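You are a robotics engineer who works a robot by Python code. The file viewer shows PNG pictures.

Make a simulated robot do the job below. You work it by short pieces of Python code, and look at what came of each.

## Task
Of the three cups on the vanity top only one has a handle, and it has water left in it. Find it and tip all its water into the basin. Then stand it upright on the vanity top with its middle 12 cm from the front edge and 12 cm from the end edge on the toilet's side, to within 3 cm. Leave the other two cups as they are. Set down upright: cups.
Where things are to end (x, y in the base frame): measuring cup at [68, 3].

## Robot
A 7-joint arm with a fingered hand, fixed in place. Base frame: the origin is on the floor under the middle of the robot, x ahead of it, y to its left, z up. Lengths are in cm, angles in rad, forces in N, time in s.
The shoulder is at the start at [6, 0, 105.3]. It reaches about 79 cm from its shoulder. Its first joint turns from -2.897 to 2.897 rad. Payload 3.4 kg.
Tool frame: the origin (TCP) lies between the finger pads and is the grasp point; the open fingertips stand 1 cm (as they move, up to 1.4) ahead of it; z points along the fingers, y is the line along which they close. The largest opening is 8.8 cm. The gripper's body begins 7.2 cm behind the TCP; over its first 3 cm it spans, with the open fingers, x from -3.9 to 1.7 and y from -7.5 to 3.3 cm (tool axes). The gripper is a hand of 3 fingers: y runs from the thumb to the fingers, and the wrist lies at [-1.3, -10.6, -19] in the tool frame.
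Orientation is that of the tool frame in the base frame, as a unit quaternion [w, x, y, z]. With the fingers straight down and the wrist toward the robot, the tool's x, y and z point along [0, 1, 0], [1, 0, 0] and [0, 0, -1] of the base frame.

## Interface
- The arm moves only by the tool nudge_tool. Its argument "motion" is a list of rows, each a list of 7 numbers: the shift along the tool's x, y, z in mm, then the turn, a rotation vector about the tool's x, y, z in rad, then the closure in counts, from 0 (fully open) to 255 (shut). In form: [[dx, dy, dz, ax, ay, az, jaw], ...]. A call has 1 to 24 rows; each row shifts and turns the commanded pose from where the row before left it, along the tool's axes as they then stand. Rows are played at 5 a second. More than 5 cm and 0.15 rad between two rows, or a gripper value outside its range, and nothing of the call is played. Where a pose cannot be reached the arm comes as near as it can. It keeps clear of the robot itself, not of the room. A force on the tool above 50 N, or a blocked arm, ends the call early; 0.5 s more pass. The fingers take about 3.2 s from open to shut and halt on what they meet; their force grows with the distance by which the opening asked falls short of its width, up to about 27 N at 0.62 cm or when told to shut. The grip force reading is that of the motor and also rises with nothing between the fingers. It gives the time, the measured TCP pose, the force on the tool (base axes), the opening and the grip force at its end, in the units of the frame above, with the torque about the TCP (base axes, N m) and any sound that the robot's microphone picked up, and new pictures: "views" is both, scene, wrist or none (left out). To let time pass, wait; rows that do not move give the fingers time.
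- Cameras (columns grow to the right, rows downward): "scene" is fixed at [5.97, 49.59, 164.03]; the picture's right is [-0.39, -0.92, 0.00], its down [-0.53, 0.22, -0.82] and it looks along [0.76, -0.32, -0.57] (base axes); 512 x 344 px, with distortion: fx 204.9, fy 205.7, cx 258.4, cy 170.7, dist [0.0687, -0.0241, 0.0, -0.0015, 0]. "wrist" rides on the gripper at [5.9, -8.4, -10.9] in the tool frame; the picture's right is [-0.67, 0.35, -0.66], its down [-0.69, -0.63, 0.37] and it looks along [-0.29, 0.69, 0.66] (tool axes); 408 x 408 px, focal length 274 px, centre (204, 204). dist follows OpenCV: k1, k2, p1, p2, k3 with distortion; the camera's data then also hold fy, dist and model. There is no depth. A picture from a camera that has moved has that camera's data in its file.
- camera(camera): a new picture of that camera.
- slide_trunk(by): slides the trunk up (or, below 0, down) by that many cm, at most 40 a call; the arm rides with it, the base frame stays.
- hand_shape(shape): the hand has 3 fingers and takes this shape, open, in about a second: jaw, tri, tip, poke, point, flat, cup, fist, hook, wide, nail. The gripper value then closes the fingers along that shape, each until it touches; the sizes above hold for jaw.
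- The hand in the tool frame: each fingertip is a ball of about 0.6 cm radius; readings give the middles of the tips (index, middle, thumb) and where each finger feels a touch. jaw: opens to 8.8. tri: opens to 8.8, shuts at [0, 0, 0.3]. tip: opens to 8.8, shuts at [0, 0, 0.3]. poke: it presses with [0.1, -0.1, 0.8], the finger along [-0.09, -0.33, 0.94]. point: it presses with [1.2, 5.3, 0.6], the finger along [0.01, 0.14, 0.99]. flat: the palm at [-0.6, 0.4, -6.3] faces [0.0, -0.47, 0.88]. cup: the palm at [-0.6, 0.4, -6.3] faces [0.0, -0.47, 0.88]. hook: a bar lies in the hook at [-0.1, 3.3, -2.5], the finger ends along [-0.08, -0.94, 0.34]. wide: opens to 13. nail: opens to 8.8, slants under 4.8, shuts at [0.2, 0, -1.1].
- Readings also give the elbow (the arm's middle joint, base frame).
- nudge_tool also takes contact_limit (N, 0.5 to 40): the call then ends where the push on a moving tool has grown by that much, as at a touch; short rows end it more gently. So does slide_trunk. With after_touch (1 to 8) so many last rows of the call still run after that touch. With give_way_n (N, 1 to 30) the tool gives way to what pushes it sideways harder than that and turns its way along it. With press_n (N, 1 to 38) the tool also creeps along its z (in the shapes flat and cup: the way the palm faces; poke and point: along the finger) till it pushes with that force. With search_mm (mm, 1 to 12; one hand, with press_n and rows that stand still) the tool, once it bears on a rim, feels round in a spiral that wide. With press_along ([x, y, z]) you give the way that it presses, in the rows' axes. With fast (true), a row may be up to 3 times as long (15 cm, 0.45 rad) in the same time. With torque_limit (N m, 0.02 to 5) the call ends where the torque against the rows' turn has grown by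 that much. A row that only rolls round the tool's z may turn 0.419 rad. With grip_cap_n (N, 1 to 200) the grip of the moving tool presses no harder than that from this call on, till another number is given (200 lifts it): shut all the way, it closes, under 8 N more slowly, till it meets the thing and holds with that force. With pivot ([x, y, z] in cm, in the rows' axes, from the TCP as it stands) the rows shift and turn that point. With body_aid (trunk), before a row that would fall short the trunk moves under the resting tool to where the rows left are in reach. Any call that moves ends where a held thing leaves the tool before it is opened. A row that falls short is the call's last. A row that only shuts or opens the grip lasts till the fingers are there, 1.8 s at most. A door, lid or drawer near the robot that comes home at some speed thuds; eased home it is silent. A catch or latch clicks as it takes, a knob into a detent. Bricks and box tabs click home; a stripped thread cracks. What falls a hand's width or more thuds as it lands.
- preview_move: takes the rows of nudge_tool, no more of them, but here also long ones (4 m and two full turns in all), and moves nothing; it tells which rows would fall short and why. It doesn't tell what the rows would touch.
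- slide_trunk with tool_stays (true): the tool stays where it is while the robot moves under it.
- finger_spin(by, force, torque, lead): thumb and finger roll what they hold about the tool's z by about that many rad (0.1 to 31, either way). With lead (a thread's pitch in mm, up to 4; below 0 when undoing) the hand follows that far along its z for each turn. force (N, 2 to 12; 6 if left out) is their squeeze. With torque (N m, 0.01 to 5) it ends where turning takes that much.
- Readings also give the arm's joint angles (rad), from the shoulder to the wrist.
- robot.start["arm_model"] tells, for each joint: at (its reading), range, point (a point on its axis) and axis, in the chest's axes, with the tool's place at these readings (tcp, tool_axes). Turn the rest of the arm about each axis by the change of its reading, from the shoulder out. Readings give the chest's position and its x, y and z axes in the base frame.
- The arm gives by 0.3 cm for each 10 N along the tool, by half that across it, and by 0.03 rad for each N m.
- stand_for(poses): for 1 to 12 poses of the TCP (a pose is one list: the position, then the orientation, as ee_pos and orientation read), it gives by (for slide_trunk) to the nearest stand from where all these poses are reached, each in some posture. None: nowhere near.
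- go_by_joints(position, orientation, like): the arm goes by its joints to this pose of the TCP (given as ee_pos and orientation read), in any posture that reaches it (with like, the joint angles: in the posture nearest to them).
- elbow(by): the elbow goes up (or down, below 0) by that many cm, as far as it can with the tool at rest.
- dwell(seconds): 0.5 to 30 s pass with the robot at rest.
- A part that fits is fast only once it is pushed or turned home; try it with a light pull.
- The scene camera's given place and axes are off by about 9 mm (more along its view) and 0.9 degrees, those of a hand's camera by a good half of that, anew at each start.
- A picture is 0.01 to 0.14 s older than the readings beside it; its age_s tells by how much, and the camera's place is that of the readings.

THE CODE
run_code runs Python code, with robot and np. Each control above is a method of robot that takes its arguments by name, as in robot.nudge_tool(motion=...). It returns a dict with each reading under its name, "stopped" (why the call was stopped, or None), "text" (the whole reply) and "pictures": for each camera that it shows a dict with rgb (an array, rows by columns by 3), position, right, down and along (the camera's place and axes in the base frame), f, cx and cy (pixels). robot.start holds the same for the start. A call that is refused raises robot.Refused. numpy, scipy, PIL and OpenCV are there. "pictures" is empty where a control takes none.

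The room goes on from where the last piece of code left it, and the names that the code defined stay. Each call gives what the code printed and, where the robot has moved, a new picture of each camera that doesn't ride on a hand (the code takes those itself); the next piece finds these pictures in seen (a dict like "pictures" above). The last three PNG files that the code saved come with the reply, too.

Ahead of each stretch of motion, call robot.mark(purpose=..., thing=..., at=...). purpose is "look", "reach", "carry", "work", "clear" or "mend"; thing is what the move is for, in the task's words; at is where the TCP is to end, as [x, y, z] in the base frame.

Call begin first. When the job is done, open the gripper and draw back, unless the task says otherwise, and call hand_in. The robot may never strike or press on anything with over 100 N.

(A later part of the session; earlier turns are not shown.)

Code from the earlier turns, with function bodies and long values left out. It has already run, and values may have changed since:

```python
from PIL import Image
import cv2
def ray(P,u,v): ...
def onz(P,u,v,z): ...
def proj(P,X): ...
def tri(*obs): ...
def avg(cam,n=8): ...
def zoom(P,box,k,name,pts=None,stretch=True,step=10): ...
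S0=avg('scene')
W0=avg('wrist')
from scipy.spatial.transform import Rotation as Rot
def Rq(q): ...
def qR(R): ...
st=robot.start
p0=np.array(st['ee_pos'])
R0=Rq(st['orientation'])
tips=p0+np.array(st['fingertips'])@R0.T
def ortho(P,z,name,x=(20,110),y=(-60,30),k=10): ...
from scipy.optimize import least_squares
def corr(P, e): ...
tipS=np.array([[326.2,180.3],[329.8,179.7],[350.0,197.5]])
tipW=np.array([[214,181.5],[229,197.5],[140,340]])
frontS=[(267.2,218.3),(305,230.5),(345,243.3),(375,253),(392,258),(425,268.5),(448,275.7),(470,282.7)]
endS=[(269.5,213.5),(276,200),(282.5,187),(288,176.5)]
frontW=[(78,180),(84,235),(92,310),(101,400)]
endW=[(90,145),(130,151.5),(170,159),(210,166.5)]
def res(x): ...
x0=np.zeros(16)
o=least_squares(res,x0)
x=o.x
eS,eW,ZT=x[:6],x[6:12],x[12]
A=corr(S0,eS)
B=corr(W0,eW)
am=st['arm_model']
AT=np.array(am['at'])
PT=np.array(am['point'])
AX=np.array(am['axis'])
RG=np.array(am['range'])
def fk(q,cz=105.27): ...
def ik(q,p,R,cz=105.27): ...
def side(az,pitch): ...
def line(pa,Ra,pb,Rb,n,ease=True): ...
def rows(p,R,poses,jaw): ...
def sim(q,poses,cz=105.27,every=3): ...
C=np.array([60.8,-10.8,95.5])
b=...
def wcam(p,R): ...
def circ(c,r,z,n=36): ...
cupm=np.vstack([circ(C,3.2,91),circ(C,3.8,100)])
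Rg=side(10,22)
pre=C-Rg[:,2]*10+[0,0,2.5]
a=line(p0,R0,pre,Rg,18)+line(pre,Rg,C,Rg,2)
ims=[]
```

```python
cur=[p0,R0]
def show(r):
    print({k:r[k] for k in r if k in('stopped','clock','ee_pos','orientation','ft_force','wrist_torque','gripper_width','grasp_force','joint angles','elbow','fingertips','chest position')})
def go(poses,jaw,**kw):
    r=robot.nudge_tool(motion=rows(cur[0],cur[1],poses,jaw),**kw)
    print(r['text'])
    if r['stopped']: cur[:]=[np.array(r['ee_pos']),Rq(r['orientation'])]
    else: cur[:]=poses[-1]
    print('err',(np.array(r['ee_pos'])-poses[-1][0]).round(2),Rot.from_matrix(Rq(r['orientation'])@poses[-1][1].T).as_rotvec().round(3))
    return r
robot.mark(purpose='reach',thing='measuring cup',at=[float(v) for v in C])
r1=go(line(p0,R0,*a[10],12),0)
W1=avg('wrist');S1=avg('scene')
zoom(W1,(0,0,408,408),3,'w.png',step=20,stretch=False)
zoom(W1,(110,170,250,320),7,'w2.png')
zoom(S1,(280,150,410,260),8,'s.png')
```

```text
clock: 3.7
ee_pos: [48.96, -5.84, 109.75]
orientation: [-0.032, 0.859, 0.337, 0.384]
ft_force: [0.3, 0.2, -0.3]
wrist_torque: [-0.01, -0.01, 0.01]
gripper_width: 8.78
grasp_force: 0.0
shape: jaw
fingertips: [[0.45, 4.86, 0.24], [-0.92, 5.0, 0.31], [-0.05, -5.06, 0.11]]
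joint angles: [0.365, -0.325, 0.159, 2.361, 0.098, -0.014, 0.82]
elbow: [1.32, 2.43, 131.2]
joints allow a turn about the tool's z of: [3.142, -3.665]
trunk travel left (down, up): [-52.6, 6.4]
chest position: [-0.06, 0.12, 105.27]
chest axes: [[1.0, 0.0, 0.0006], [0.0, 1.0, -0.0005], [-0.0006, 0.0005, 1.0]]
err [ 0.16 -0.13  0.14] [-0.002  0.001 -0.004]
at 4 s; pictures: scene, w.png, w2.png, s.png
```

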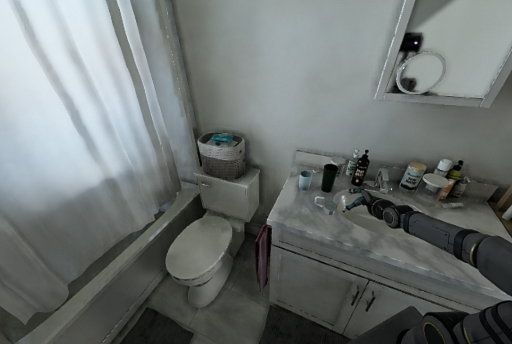

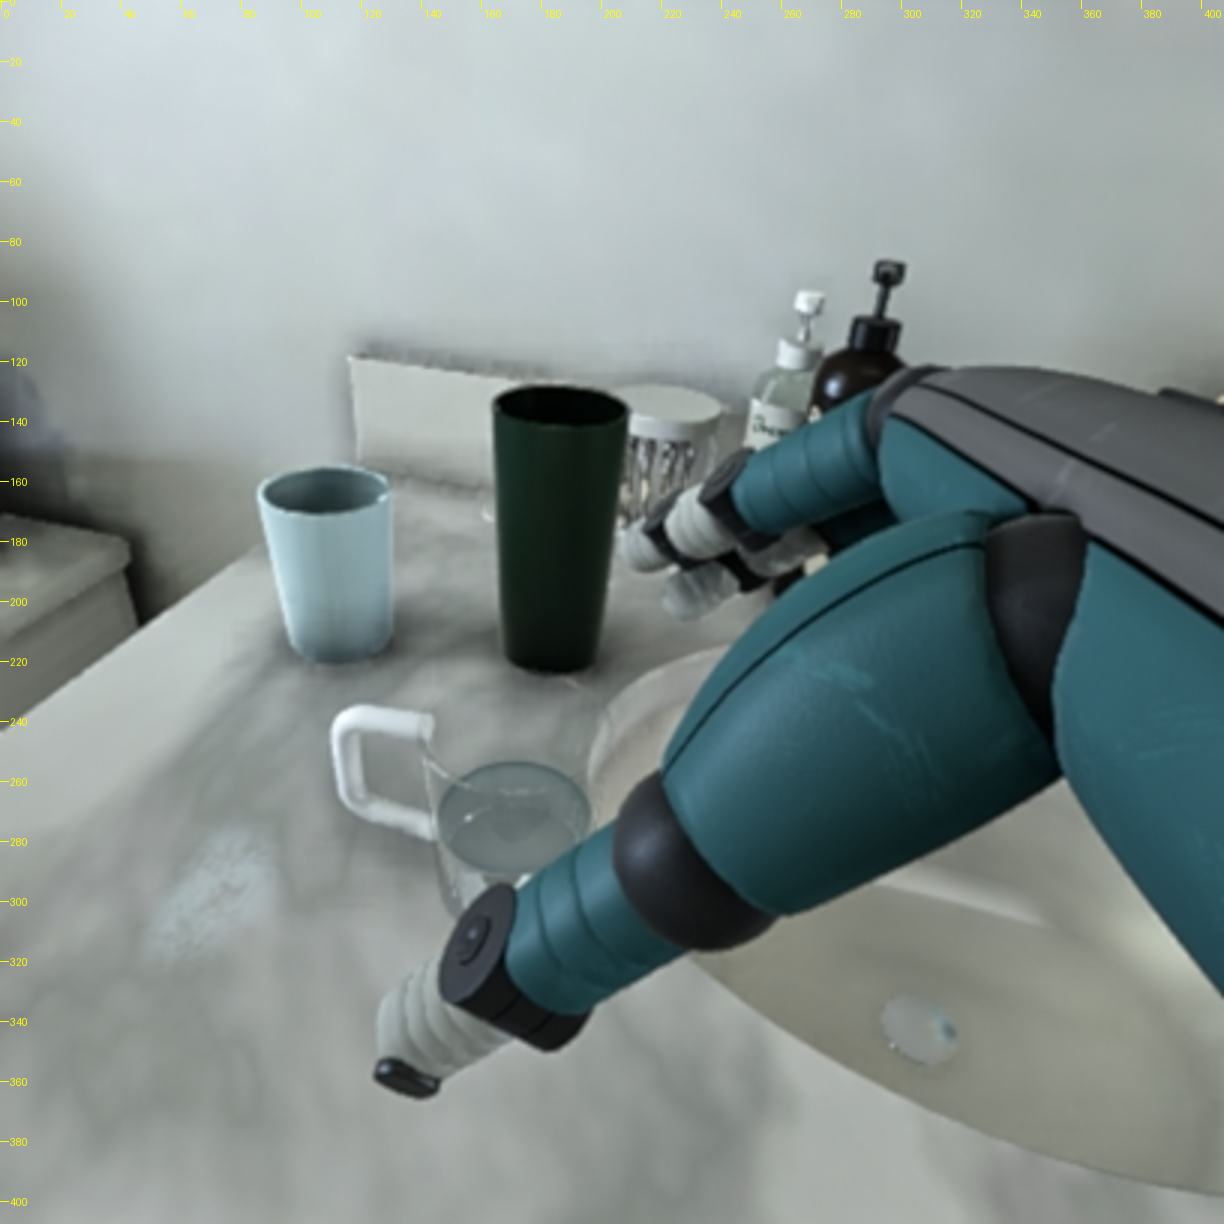

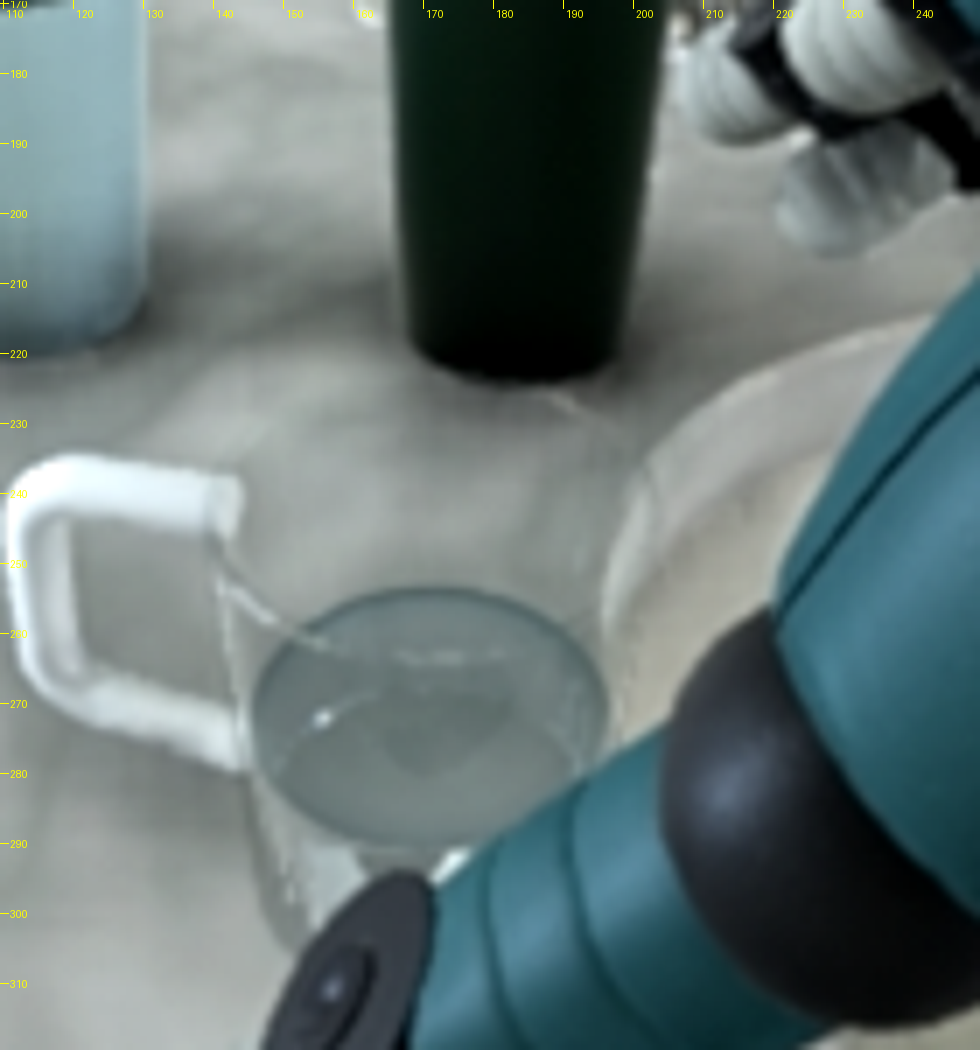

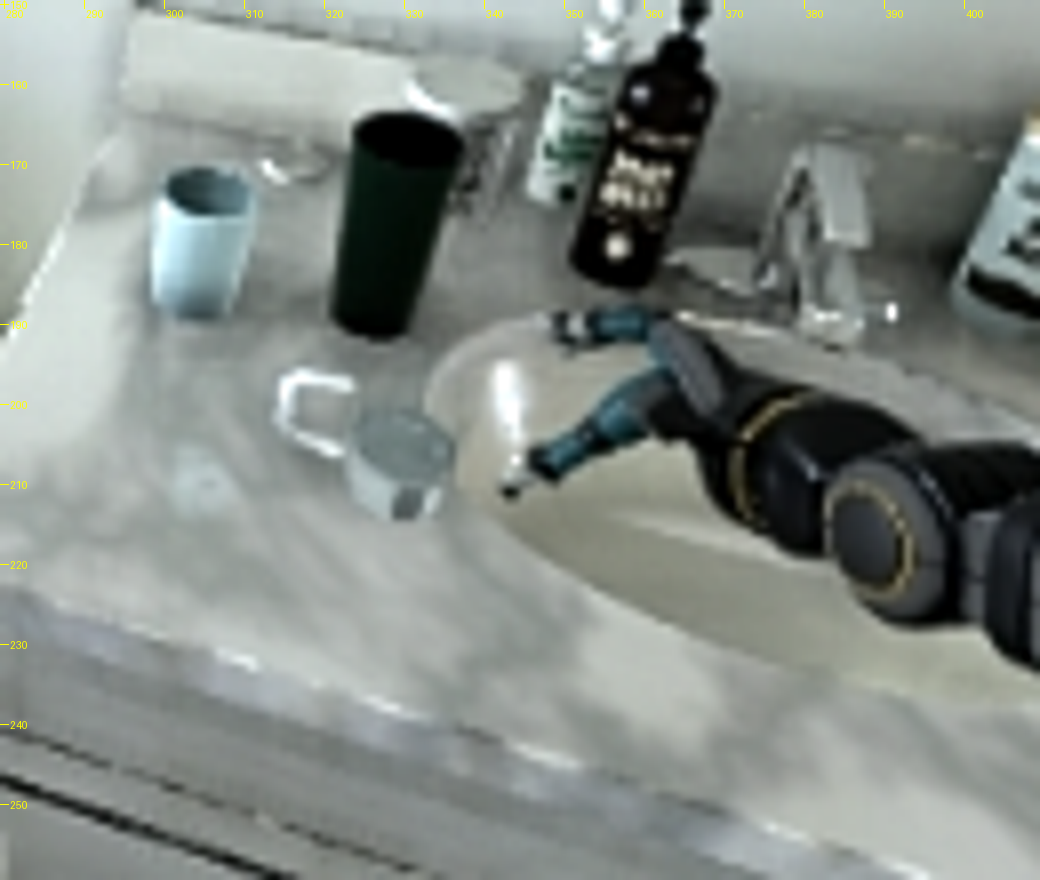

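```python
def hp(P,box,k,name,g=6,pts=None):
    a=P['rgb'].astype(np.float32).mean(2);h=np.clip(128+g*(a-cv2.GaussianBlur(a,(0,0),2.5)),0,255).astype(np.uint8)
    Q=dict(P);Q['rgb']=np.stack([h]*3,2);zoom(Q,box,k,name,stretch=False,pts=pts)
hp(W1,(105,205,225,320),8,'w.png',g=10)
hp(W0,(155,220,235,305),10,'w2.png',g=10)
hp(S1,(305,182,345,220),20,'s.png',g=10)
```

```text
at 4 s; pictures: w.png, w2.png, s.png
```

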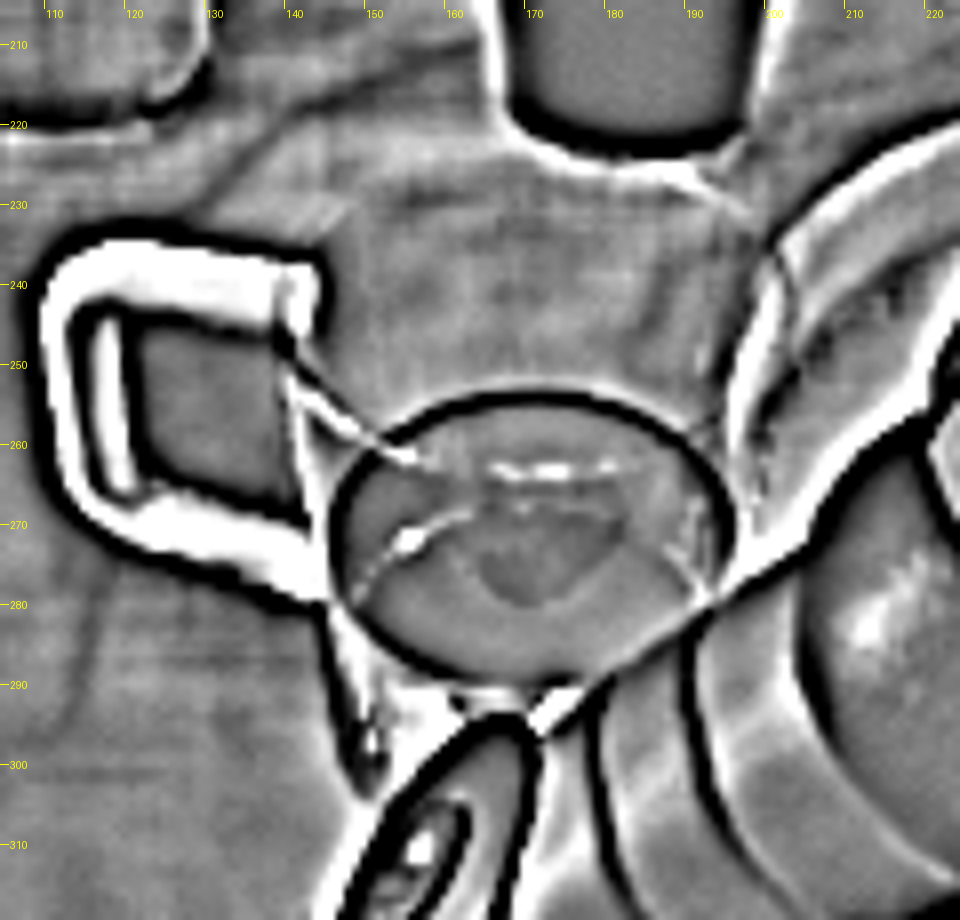

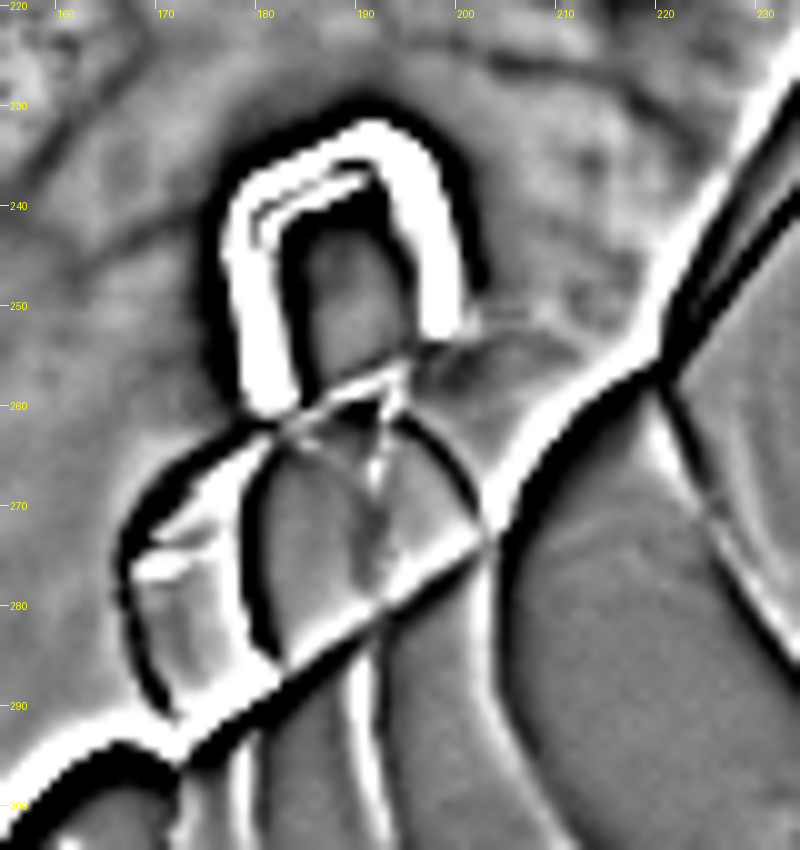

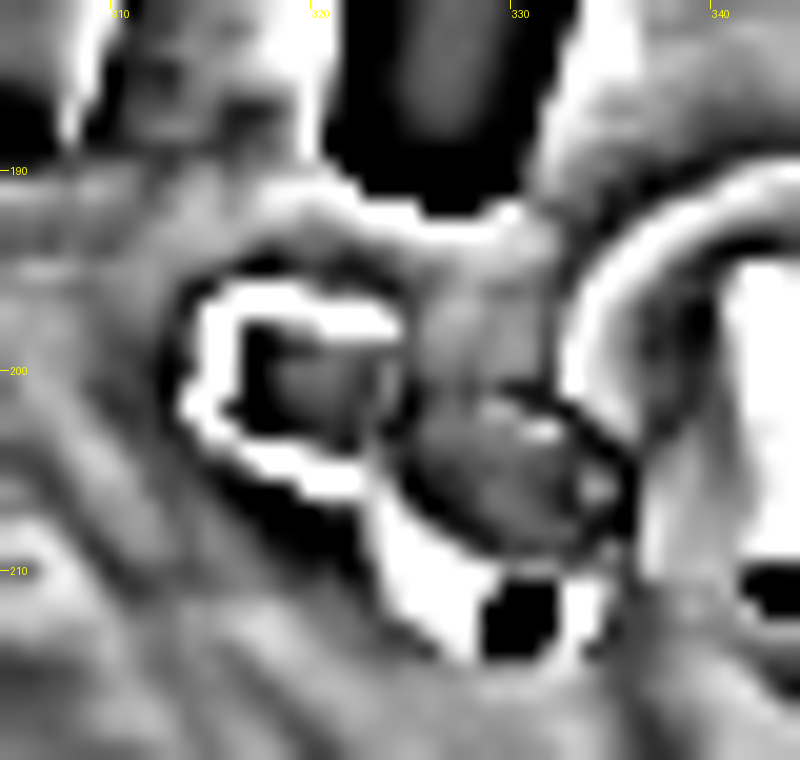

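```python
p1=np.array(r1['ee_pos']);R1=Rq(r1['orientation']);tips1=p1+np.array(r1['fingertips'])@R1.T
water={'W1':[(145.7,271),(196.5,271),(171,253.2),(152,259),(190,259),(152,284),(166,290),(160,255),(182,255)],
 'W0':[(178.5,275),(180.5,265),(189,259.7),(198,264),(203,272),(182,286)],
 'S':[(323.7,204.7),(336.4,206),(329,201),(331,209.6)]}
rim={'W1':[(143,254),(149,258.7),(156,261.7),(172,263.5),(181,262.7),(190,227),(196,230.5),(146,231),(203,243),(140,241)],
 'W0':[(193.5,259.5),(192,267),(203,251.7),(209,251.7),(191.3,275)]}
base={'W0':[(166.7,277),(168,286),(171,291.5),(168.5,270)],'W1':[(147.5,299),(150.5,304)],'S':[(329.5,214.6),(326,213.3),(332.5,214)]}
pts={'htop':{'S':(316.3,197),'W0':(192.5,234.5),'W1':(116.5,239)},'hin':{'S':(323.5,197.6),'W0':(198.5,253),'W1':(142,242)},'hlow':{'S':(322.3,206),'W0':(182,260.5),'W1':(144.5,276)},
 'pump':{'W0':(367.5,298),'W1':(296,90)},'pump2':{'W0':(353,277),'W1':(269.5,99.5)},'drain':{'W0':(188,380.5),'W1':(306,343)},'splash':{'S':(296.3,149.8),'W1':(116,118)},
 'blue':{'S':(305.3,173.3),'W1':(108,163)},'green':{'S':(330.3,166.7),'W1':(186.5,134.5)}}
def res2(x):
    Cm={'S':corr(S0,x[:6]),'W0':corr(W0,x[6:12]),'W1':corr(W1,x[6:12])};z=x[12];c=x[16:18]
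    r=[res(x[:16])]
    for obs,zz,rr,sg in((water,x[18],x[19],.08),(rim,x[20],x[21],.12),(base,z,x[22],.2)):
        for k in obs:r.append([(np.linalg.norm(onz(Cm[k],*p,zz)[:2]-c)-rr)/(sg*(3 if k=='S' else 1)) for p in obs[k]])
    for i,n in enumerate(pts):
        for k in pts[n]:r.append((proj(Cm[k],x[23+3*i:26+3*i])[0]-pts[n][k])/(.6 if k=='S' else 1.))
    t=np.array([np.sin(x[15]),-np.cos(x[15])])
    r.append([(onz(Cm['W1'],*p,z)[:2]-x[13:15])@t/.3 for p in[(3,241),(46,209),(82,183)]])
    r.append((onz(Cm['W1'],71,298,z)-onz(Cm['W0'],150.5,224.5,z))[:2]/.5)
    r.append((proj(Cm['S'],tips1[2])[0]-[344,209])/1.)
    return np.concatenate(r)
Cm={'S':A,'W0':B,'W1':corr(W1,eW)}
x1=np.r_[x,60.8,-10.8,95,3,100,3.6,3,np.concatenate([tri(*[(Cm[k],*v) for k,v in pts[n].items()])[0] for n in pts])]
o=least_squares(res2,x1,loss='soft_l1');x2=o.x;sd=np.sqrt(np.diag(np.linalg.inv(o.jac.T@o.jac)))
np.set_printoptions(suppress=True,linewidth=160)
print(x2[:23].round(3),o.cost);print(sd[:23].round(3));print(dict(zip(pts,x2[23:].reshape(-1,3).round(1))));print(o.fun.round(1))
eS,eW,ZT=x2[:6],x2[6:12],x2[12]
A=corr(S1,eS);B=corr(W0,eW);B1=corr(W1,eW)
cupm=np.vstack([circ(x2[16:18],x2[22],ZT),circ(x2[16:18],x2[19],x2[18]),circ(x2[16:18],x2[21],x2[20])])
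zoom(W1,(105,205,225,320),8,'w.png',pts=proj(B1,cupm))
ia=ortho(A,ZT,None,k=9);ib=ortho(B1,ZT,None,k=9)
Image.fromarray(np.hstack([np.array(ia),np.array(ib)])).save('o.png')
```

```text
[  0.094  -0.56   -1.036   0.014  -0.004  -0.      0.154   0.73    0.568  -0.007   0.005  -0.002  91.074  67.731  19.674  -0.786  60.708 -10.898  94.978
   2.975  99.336   3.479   2.833] 18.72251239324279
[0.385 0.437 0.717 0.005 0.004 0.006 0.125 0.103 0.286 0.003 0.004 0.005 0.388 0.413 0.208 0.008 0.354 0.266 0.371 0.044 0.33  0.06  0.203]
{'htop': array([65.9, -6.2, 97.5]), 'hin': array([63. , -8.3, 98.5]), 'hlow': array([62.8, -8.4, 93.4]), 'pump': array([ 73.1, -40.2, 112.3]), 'pump2': array([ 78.9, -40.3, 109.6]), 'drain': array([-1965990.5,  5228044.1,  6983919.1]), 'splash': array([106.7, -19. , 100.5]), 'blue': array([ 82. , -10.1, 100.2]), 'green': array([ 75.8, -20.8, 105.7])}
[ 0.2 -1.1 -1.3  1.4 -0.4 -0.   0.5  2.4  1.3 -1.1  0.8 -0.3  1.1 -0.2  0.3 -0.7 -0.1  0.1 -0.6  0.4 -1.5 -1.   0.7 -0.9  0.8 -0.  -0.3 -0.5  0.2  0.2  0.3
  0.1  0.4 -0.  -0.1  0.3 -0.2 -0.1 -0.1 -0.4  0.3 -0.5 -0.5 -0.5 -0.8 -0.8 -0.2 -0.1 -0.3  0.5 -0.   0.8  0.4 -0.5  0.2  0.2 -0.2 -0.2  0.5 -0.2 -1.   0.
 -0.4  0.  -0.1 -0.6  0.8  0.5  0.3  0.1 -0.7 -0.5 -0.1  0.   0.1 -0.2 -0.3 -0.1 -0.1 -0.7  0.6  2.5 -0.3 -0.2  0.2  0.1  0.4  0.2 -0.4 -0.7 -0.5 -0.1 -0.3
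  1.3  0.2 -0.3  0.6  0.5  0.5  0.7 -0.4 -0.1  0.3  0.2 -0.  -0.7 -0.2  0.2 -0.3 -0.1 -0.1  0.1 -0.   0.1  0.1 -0.2  0.  -0.2  0.5 -0.4 -0.3 -0.6  0.8  0.3
 -0.4 -0.1  0.2  0.  -0.1  0.2 -0.2 -0.1  0.1  0.8  0.3  0.3 -0.2 -0.  -1.   0.8]
at 4 s; pictures: w.png, o.png
```

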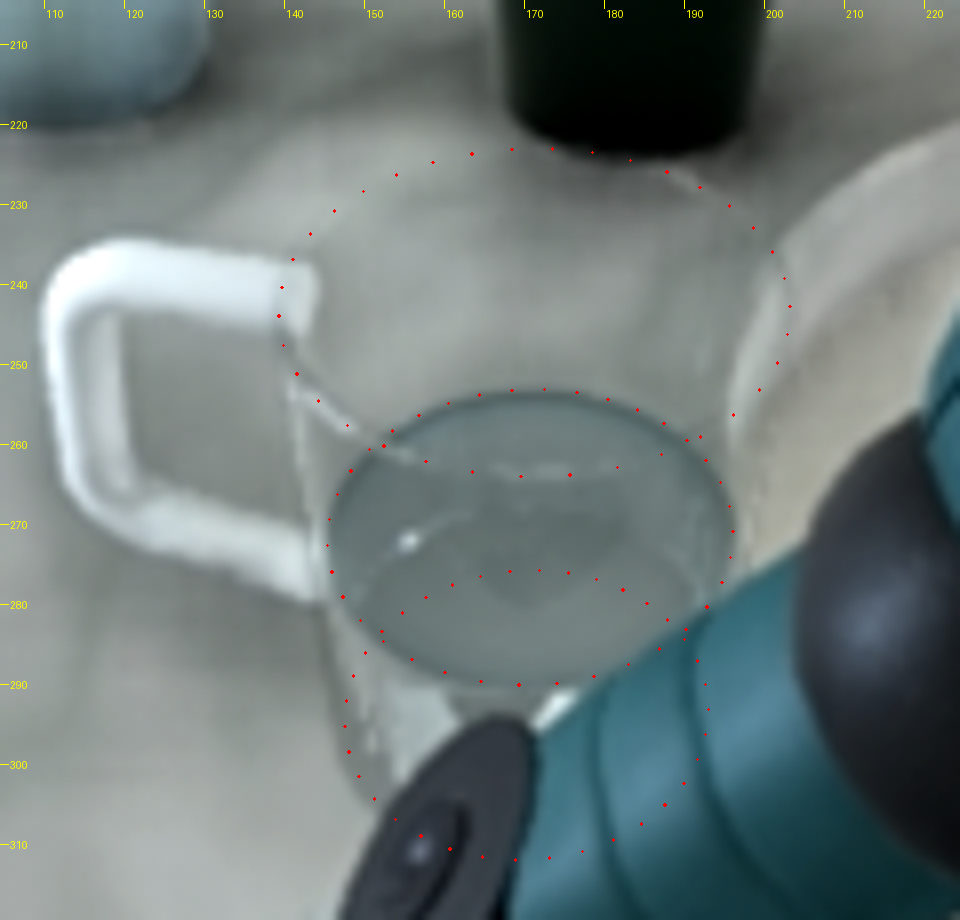

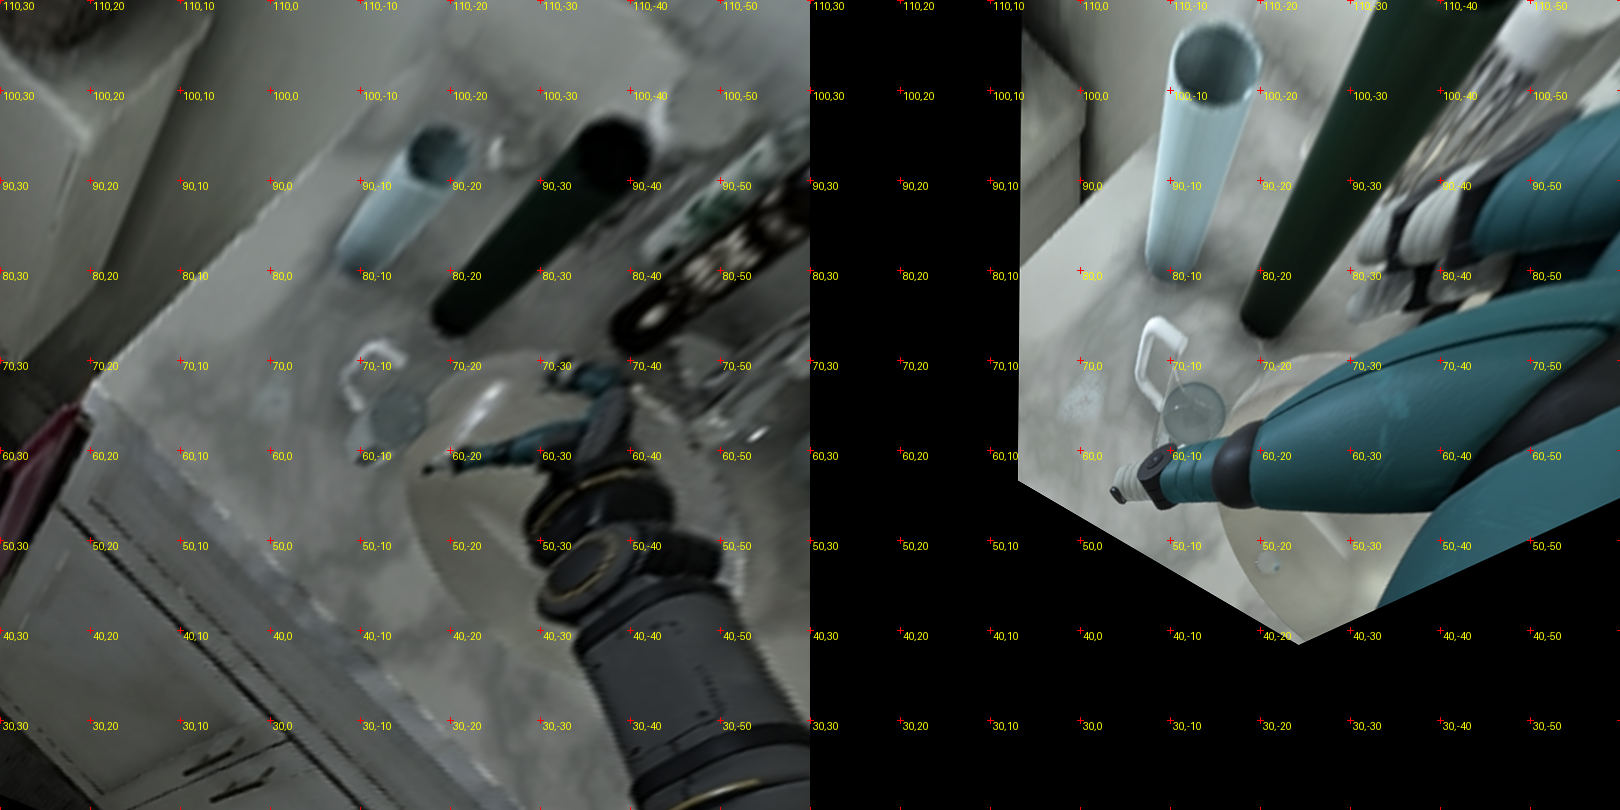

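```python
del pts['drain']
C=np.array([60.7,-10.9,95.4]);Rg=side(5,22);pre=C-Rg[:,2]*7.5
path=line(cur[0],cur[1],pre,Rg,11)
print(robot.preview_move(motion=rows(cur[0],cur[1],path+line(pre,Rg,C,Rg,4),0))['text'])
robot.mark(purpose='reach',thing='measuring cup',at=[float(v) for v in C])
r2=go(path,0)
W2=avg('wrist');S2=avg('scene');B2=corr(W2,eW)
zoom(W2,(0,0,408,408),3,'w.png',step=20,stretch=False,pts=proj(B2,cupm))
hp(W2,(0,130,260,400),4,'w2.png',g=10)
p2=np.array(r2['ee_pos']);R2=Rq(r2['orientation']);tips2=p2+np.array(r2['fingertips'])@R2.T
zoom(S2,(290,160,400,250),10,'s.png',pts=proj(A,np.vstack([tips2,cupm[72:]])))
```

```text
every row is in reach
fingertips at the last pose, as now bent (base frame): [[61.6, -15.8, 95.8], [61.2, -15.9, 94.4], [60.5, -5.9, 95.3]]
clock: 6.6
ee_pos: [53.87, -11.58, 98.11]
orientation: [-0.024, 0.829, 0.036, 0.558]
ft_force: [-0.8, 0.7, 0.3]
wrist_torque: [0.03, -0.03, 0.04]
gripper_width: 8.78
grasp_force: 0.0
shape: jaw
fingertips: [[0.45, 4.86, 0.24], [-0.92, 5.0, 0.31], [-0.05, -5.06, 0.11]]
joint angles: [0.654, 0.344, 0.585, 2.334, 0.682, -0.932, 0.84]
elbow: [16.4, -5.3, 129.0]
joints allow a turn about the tool's z of: [4.189, -6.283]
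trunk travel left (down, up): [-52.6, 6.4]
chest position: [-0.04, 0.11, 105.31]
chest axes: [[1.0, 0.0, 0.0003], [0.0, 1.0, -0.0004], [-0.0003, 0.0004, 1.0]]
err [ 0.1  -0.07 -0.1 ] [-0.001  0.002 -0.001]
at 7 s; pictures: scene, w.png, w2.png, s.png
```

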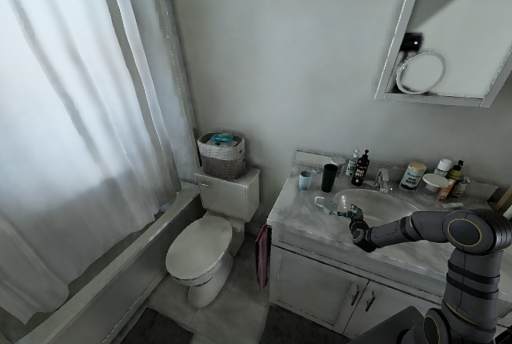

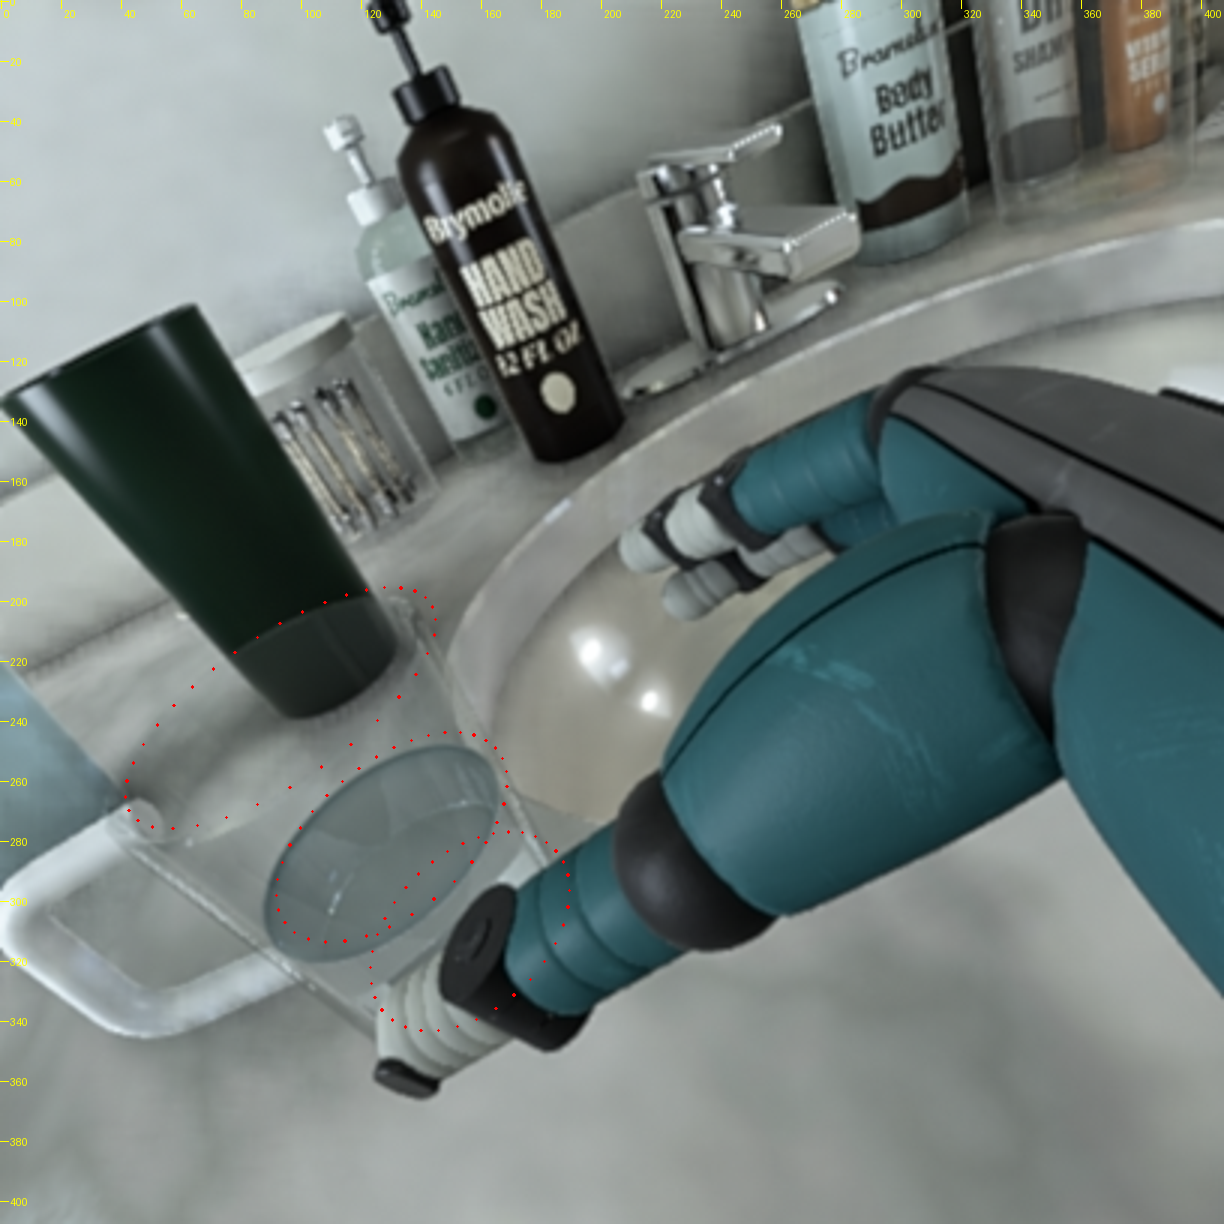

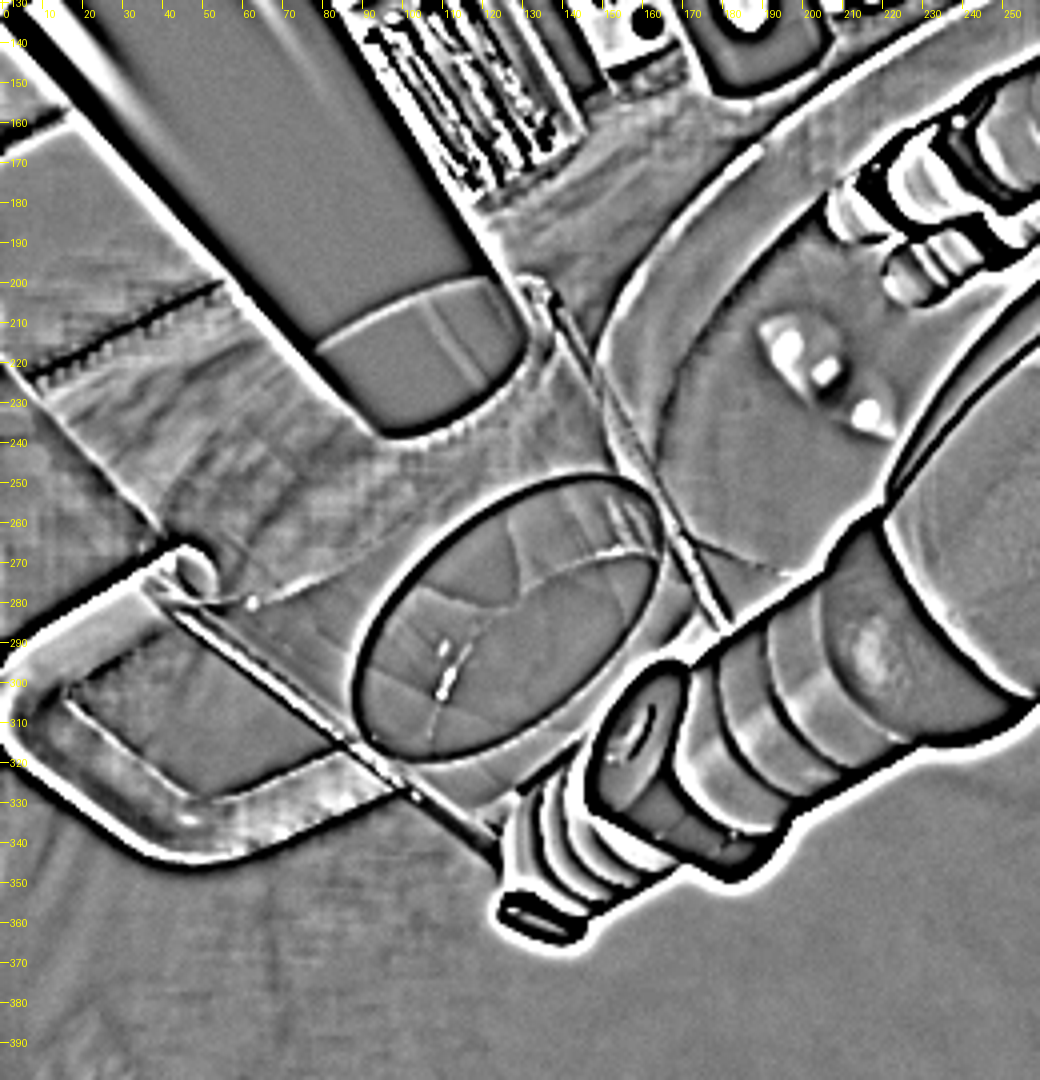

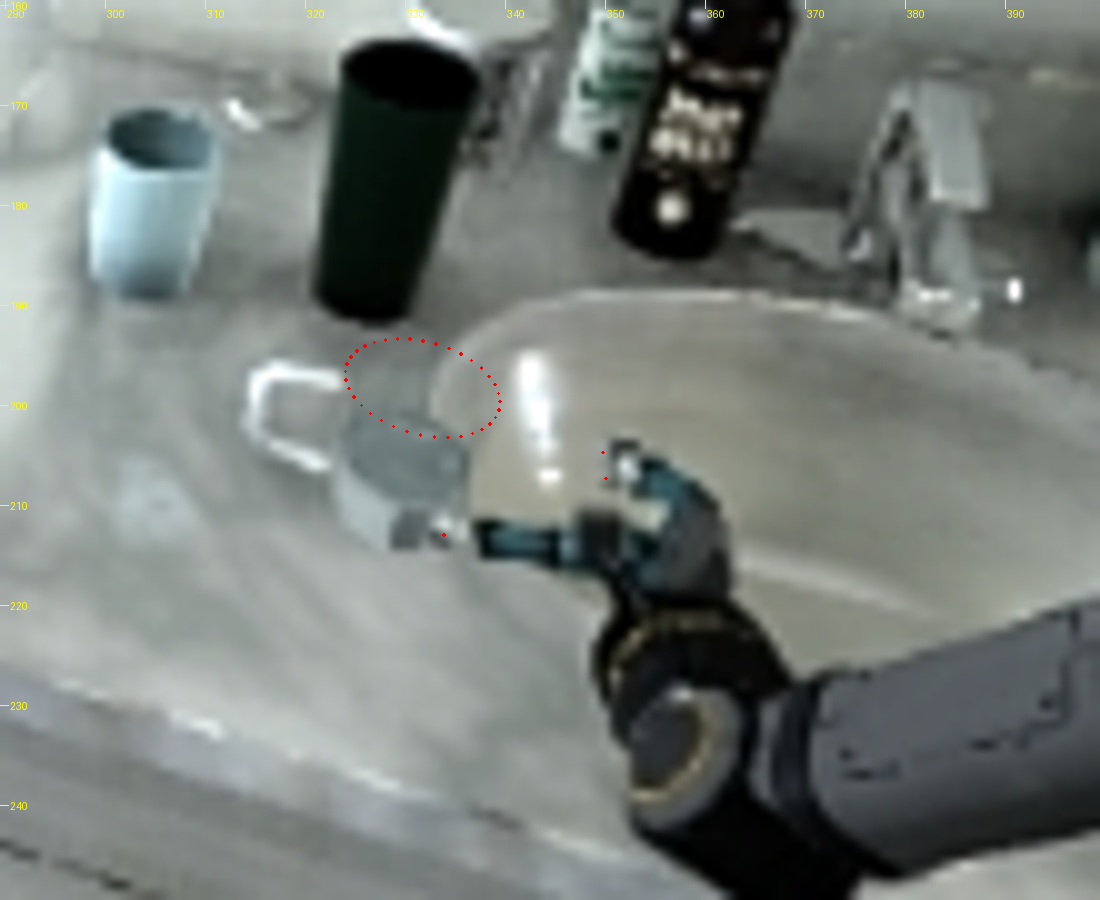

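```python
water['W2']=[(87,304),(92,285),(105,267),(125,252),(146,247.5),(161,253),(165.3,265),(158,286),(140,305),(120,317),(102,320.3),(91,315.5)]
rim['W2']=[(79,216.5),(98,204.5),(119,198.3),(136,201),(138.5,210),(62,280.5),(78,275),(90,269),(48,280.7),(37,274)]
pts['hin']['W2']=(48,273.5);pts['pump']['W2']=(128,2);pts['pump2']['W2']=(114,43)
pts['dot']={'W0':(285.5,308.7),'W2':(186,130.3),'S':(356.7,180.2)}
pts['tap']={'W0':(297,379),'W2':(273,77),'S':(383.5,189.3)}
Ws={'W0':W0,'W1':W1,'W2':W2}
def res2(x):
    Cm={k:corr(v,x[6:12]) for k,v in Ws.items()};Cm['S']=corr(S0,x[:6]);z=x[12];c=x[16:18]
    r=[res(x[:16])]
    for obs,zz,rr,sg in((water,x[18],x[19],.08),(rim,x[20],x[21],.12),(base,z,x[22],.2)):
        for k in obs:r.append([(np.linalg.norm(onz(Cm[k],*p,zz)[:2]-c)-rr)/(sg*(3 if k=='S' else 1)) for p in obs[k]])
    for i,n in enumerate(pts):
        for k in pts[n]:r.append((proj(Cm[k],x[23+3*i:26+3*i])[0]-pts[n][k])/(.6 if k=='S' else 1.))
    t=np.array([np.sin(x[15]),-np.cos(x[15])])
    r.append([(onz(Cm['W1'],*p,z)[:2]-x[13:15])@t/.3 for p in[(3,241),(46,209),(82,183)]])
    r.append((onz(Cm['W1'],71,298,z)-onz(Cm['W0'],150.5,224.5,z))[:2]/.5)
    r.append((proj(Cm['S'],tips1[2])[0]-[344,209])/1.)
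    r.append((proj(Cm['S'],tips2[[0,2]])-[[351.3,205],[334,212.5]]).ravel()/1.)
    return np.concatenate(r)
Cm={k:corr(v,eW) for k,v in Ws.items()};Cm['S']=A
x1=np.r_[x2[:23],np.concatenate([tri(*[(Cm[k],*v) for k,v in pts[n].items()])[0] for n in pts])]
o=least_squares(res2,x1,loss='soft_l1');x3=o.x;sd=np.sqrt(np.diag(np.linalg.inv(o.jac.T@o.jac)))
print(x3[:23].round(3),o.cost);print(sd[:23].round(3));print(dict(zip(pts,x3[23:].reshape(-1,3).round(1))));print(o.fun.round(1))
eS,eW,ZT=x3[:6],x3[6:12],x3[12];A=corr(S2,eS);B2=corr(W2,eW)
cupm=np.vstack([circ(x3[16:18],x3[22],ZT),circ(x3[16:18],x3[19],x3[18]),circ(x3[16:18],x3[21],x3[20])])
zoom(W2,(0,130,260,400),4,'w.png',step=20,pts=proj(B2,np.vstack([cupm,tips2])))
```

```text
[  0.186  -0.486  -0.501   0.016  -0.003   0.003  -0.009   0.515   1.476  -0.012   0.012   0.003  90.64   68.361  19.254  -0.792  61.149 -11.163  94.761
   2.979  99.098   3.445   2.677] 44.16877455059851
[0.357 0.393 0.587 0.004 0.004 0.005 0.085 0.093 0.281 0.003 0.003 0.005 0.337 0.355 0.22  0.007 0.221 0.196 0.238 0.032 0.212 0.046 0.161]
{'htop': array([66.6, -6.7, 97.1]), 'hin': array([63.6, -8.7, 98.1]), 'hlow': array([63.4, -8.9, 92.9]), 'pump': array([ 74. , -41.2, 111.7]), 'pump2': array([ 80.7, -42.4, 108.6]), 'splash': array([108.1, -20.2,  99.7]), 'blue': array([ 82.8, -10.8,  99.7]), 'green': array([ 76.4, -21.4, 105.2]), 'dot': array([ 72.7, -39.5,  93.6]), 'tap': array([ 57.8, -41.3,  97.3])}
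[ 0.4 -1.  -0.6  1.6 -0.3  0.3 -0.   1.7  3.3 -2.1  2.1  0.4  1.1 -0.2  0.4 -0.7  0.3  0.2  0.2  0.9 -0.3 -0.1  0.1  3.3  0.8 -0.  -0.3 -0.5  0.2  0.2  0.3
  0.1  0.3 -0.2 -0.4 -0.1  0.3  0.2  0.1 -0.3  0.1 -0.6 -0.6 -0.6  0.7 -2.  -0.3 -0.1 -2.   1.4  0.1 -0.2  1.4 -2.3 -1.3 -0.2  0.5  0.1  0.6 -0.4 -1.5 -0.6
 -0.2 -0.2  0.1 -1.1  1.3  0.5  0.1  0.5  0.7 -2.  -1.6 -0.6  0.3  0.2  1.   1.4  1.3 -0.6 -0.7 -0.9 -1.3 -0.8  0.7  1.  -0.3  0.6 -1.2  0.6  0.6 -0.5  0.6
  3.2 -0.9  0.9  0.  -0.4 -1.3  0.6  0.7  0.9 -0.1 -0.1 -0.3 -0.3  0.3  0.4  0.4 -0.1 -0.3 -0.7 -0.3 -0.3 -0.6  1.8  0.3 -0.3  0.8  0.1  0.4  0.6 -0.4 -1.1
  1.3  0.1 -0.5 -0.  -0.3 -0.3 -0.   0.1 -0.1 -0.2 -0.8 -0.4 -0.3  1.1 -0.3  0.2 -0.6 -0.4  0.5  0.4 -0.4 -0.7  0.9  0.4 -0.5 -0.1  0.2  0.  -0.1  0.2 -0.1
 -0.1  0.1 -0.1 -0.7  0.4 -0.2 -0.1  0.1  0.  -0.7  0.1 -0.1  0.6  0.4  0.9  0.6  1.  -0.1 -0.2 -0.7  1.1 -1.3 -0.1  0.   0.7]
at 7 s; pictures: w.png
```

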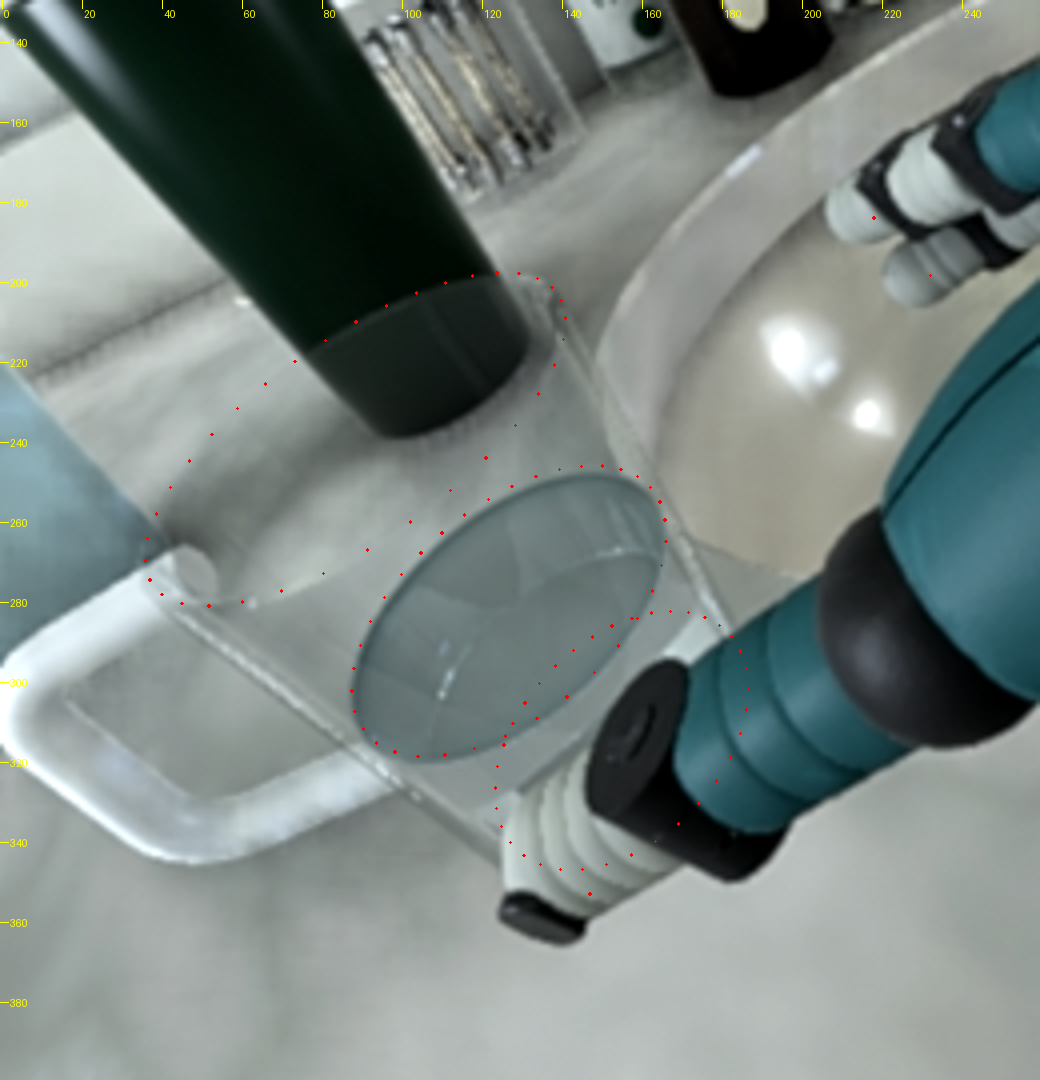

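```python
def fit(tipw,fs,ps):
    n=len(x3)
    def f(x):
        e=x[n:]
        def wc(k,i):
            Q=corr(corr(Ws[k],x[6:12]),e[1+6*i:7+6*i] if i<2 else np.zeros(6));Q['f']=Q['f']*(1+e[0]);Q['cx']=Q['cy']=203.5;return Q
        Cm={k:wc(k,i) for i,k in enumerate(Ws)};Cm['S']=corr(S0,x[:6]);z=x[12];c=x[16:18]
        co=x[13:15];nn=np.array([np.cos(x[15]),np.sin(x[15])]);t=np.array([nn[1],-nn[0]])
        r=[x[:3]/[.5,.5,.9],x[3:6]/.01,x[6:9]/[.35,.35,.6],x[9:12]/.006,[e[0]/fs],e[1:]/np.tile([.2,.2,.2,.005,.005,.005],2)/ps]
        r+= [(proj(Cm['S'],tips)-tipS).ravel()/1,((proj(Cm['W2'],tips2)-tipW)/np.array([[1.5],[1.5],[6]])).ravel()*tipw]
        for P,F,E in((Cm['S'],frontS,endS),(Cm['W0'],frontW,endW)):
            r.append([(onz(P,*p,z)[:2]-co)@nn/.3 for p in F]);r.append([(onz(P,*p,z)[:2]-co)@t/.3 for p in E])
        r.append((co+12*nn+12*t-[68,3])/.45)
        for obs,zz,rr,sg in((water,x[18],x[19],.06),(rim,x[20],x[21],.1),(base,z,x[22],.2)):
            for k in obs:r.append([(np.linalg.norm(onz(Cm[k],*p,zz)[:2]-c)-rr)/(sg*(3 if k=='S' else 1)) for p in obs[k]])
        for i,m in enumerate(pts):
            for k in pts[m]:r.append((proj(Cm[k],x[23+3*i:26+3*i])[0]-pts[m][k])/(.6 if k=='S' else 1.))
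        r.append([(onz(Cm['W1'],*p,z)[:2]-co)@t/.3 for p in[(3,241),(46,209),(82,183)]])
        r.append((proj(Cm['S'],tips1[2])[0]-[344,209])/1.)
        r.append((proj(Cm['S'],tips2[[0,2]])-[[351.3,205],[334,212.5]]).ravel()/1.)
        return np.concatenate(r)
    o=least_squares(f,np.r_[x3,np.zeros(13)],loss='soft_l1',x_scale='jac',max_nfev=40)
    print(tipw,fs,ps,round(o.cost,1),'eW',o.x[6:12].round(3),'top',o.x[12:15].round(2),'cup',o.x[16:23].round(2),'f',o.x[n].round(3));return o.x
for args in((1,1e-4,1),(.1,1e-4,1),(1,.02,1),(1,.02,2.5)): xx=fit(*args)
```

```text
1 0.0001 1 28.4 eW [ 0.267  0.699  0.939 -0.006  0.003  0.002] top [91.24 67.58 19.65] cup [ 60.57 -10.63  95.04   2.94  99.34   3.43   2.83] f 0.0
0.1 0.0001 1 25.8 eW [ 0.018  0.49   0.412 -0.005  0.004  0.001] top [91.81 67.34 19.86] cup [ 60.37 -10.3   95.64   2.93  99.91   3.41   2.79] f 0.0
1 0.02 1 28.4 eW [ 0.266  0.698  0.931 -0.006  0.003  0.002] top [91.24 67.58 19.65] cup [ 60.57 -10.63  95.05   2.94  99.34   3.43   2.83] f 0.0
1 0.02 2.5 26.5 eW [ 0.254  0.694  0.823 -0.007  0.005  0.001] top [91.29 67.46 19.67] cup [ 60.51 -10.6   95.05   2.94  99.34   3.43   2.85] f 0.004
at 7 s; pictures: none, as the robot has not moved
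```

```python
eS,eW,ZT=xx[:6],xx[6:12],91.1;A=corr(S2,eS)
C=np.array([60.75,-10.7,95.4])
robot.mark(purpose='reach',thing='measuring cup',at=[float(v) for v in C])
r3=go(line(cur[0],cur[1],C,Rg,7),0,contact_limit=6)
W3=avg('wrist',4)
cupm=np.vstack([circ(xx[16:18],xx[22],ZT),circ(xx[16:18],xx[19],xx[18]),circ(xx[16:18],xx[21],xx[20])])
zoom(W3,(0,0,408,408),3,'w.png',step=20,stretch=False,pts=proj(corr(W3,eW),cupm))
zoom(avg('scene',4),(290,160,400,250),10,'s.png')
```

```text
clock: 10.2
ee_pos: [60.81, -10.73, 95.24]
orientation: [-0.023, 0.829, 0.035, 0.558]
ft_force: [-0.5, 0.6, 1.0]
wrist_torque: [0.0, 0.0, -0.03]
gripper_width: 8.78
grasp_force: 0.0
shape: jaw
fingertips: [[0.45, 4.86, 0.24], [-0.92, 5.0, 0.31], [-0.05, -5.06, 0.11]]
joint angles: [0.532, 0.625, 0.536, 2.032, 0.707, -0.974, 0.712]
elbow: [22.19, -7.42, 124.71]
joints allow a turn about the tool's z of: [4.014, -6.283]
trunk travel left (down, up): [-52.6, 6.4]
chest position: [-0.02, 0.11, 105.31]
chest axes: [[1.0, 0.0, 0.0001], [0.0, 1.0, -0.0004], [-0.0001, 0.0004, 1.0]]
err [ 0.06 -0.03 -0.16] [-0.001  0.002 -0.004]
at 10 s; pictures: scene, w.png, s.png
```

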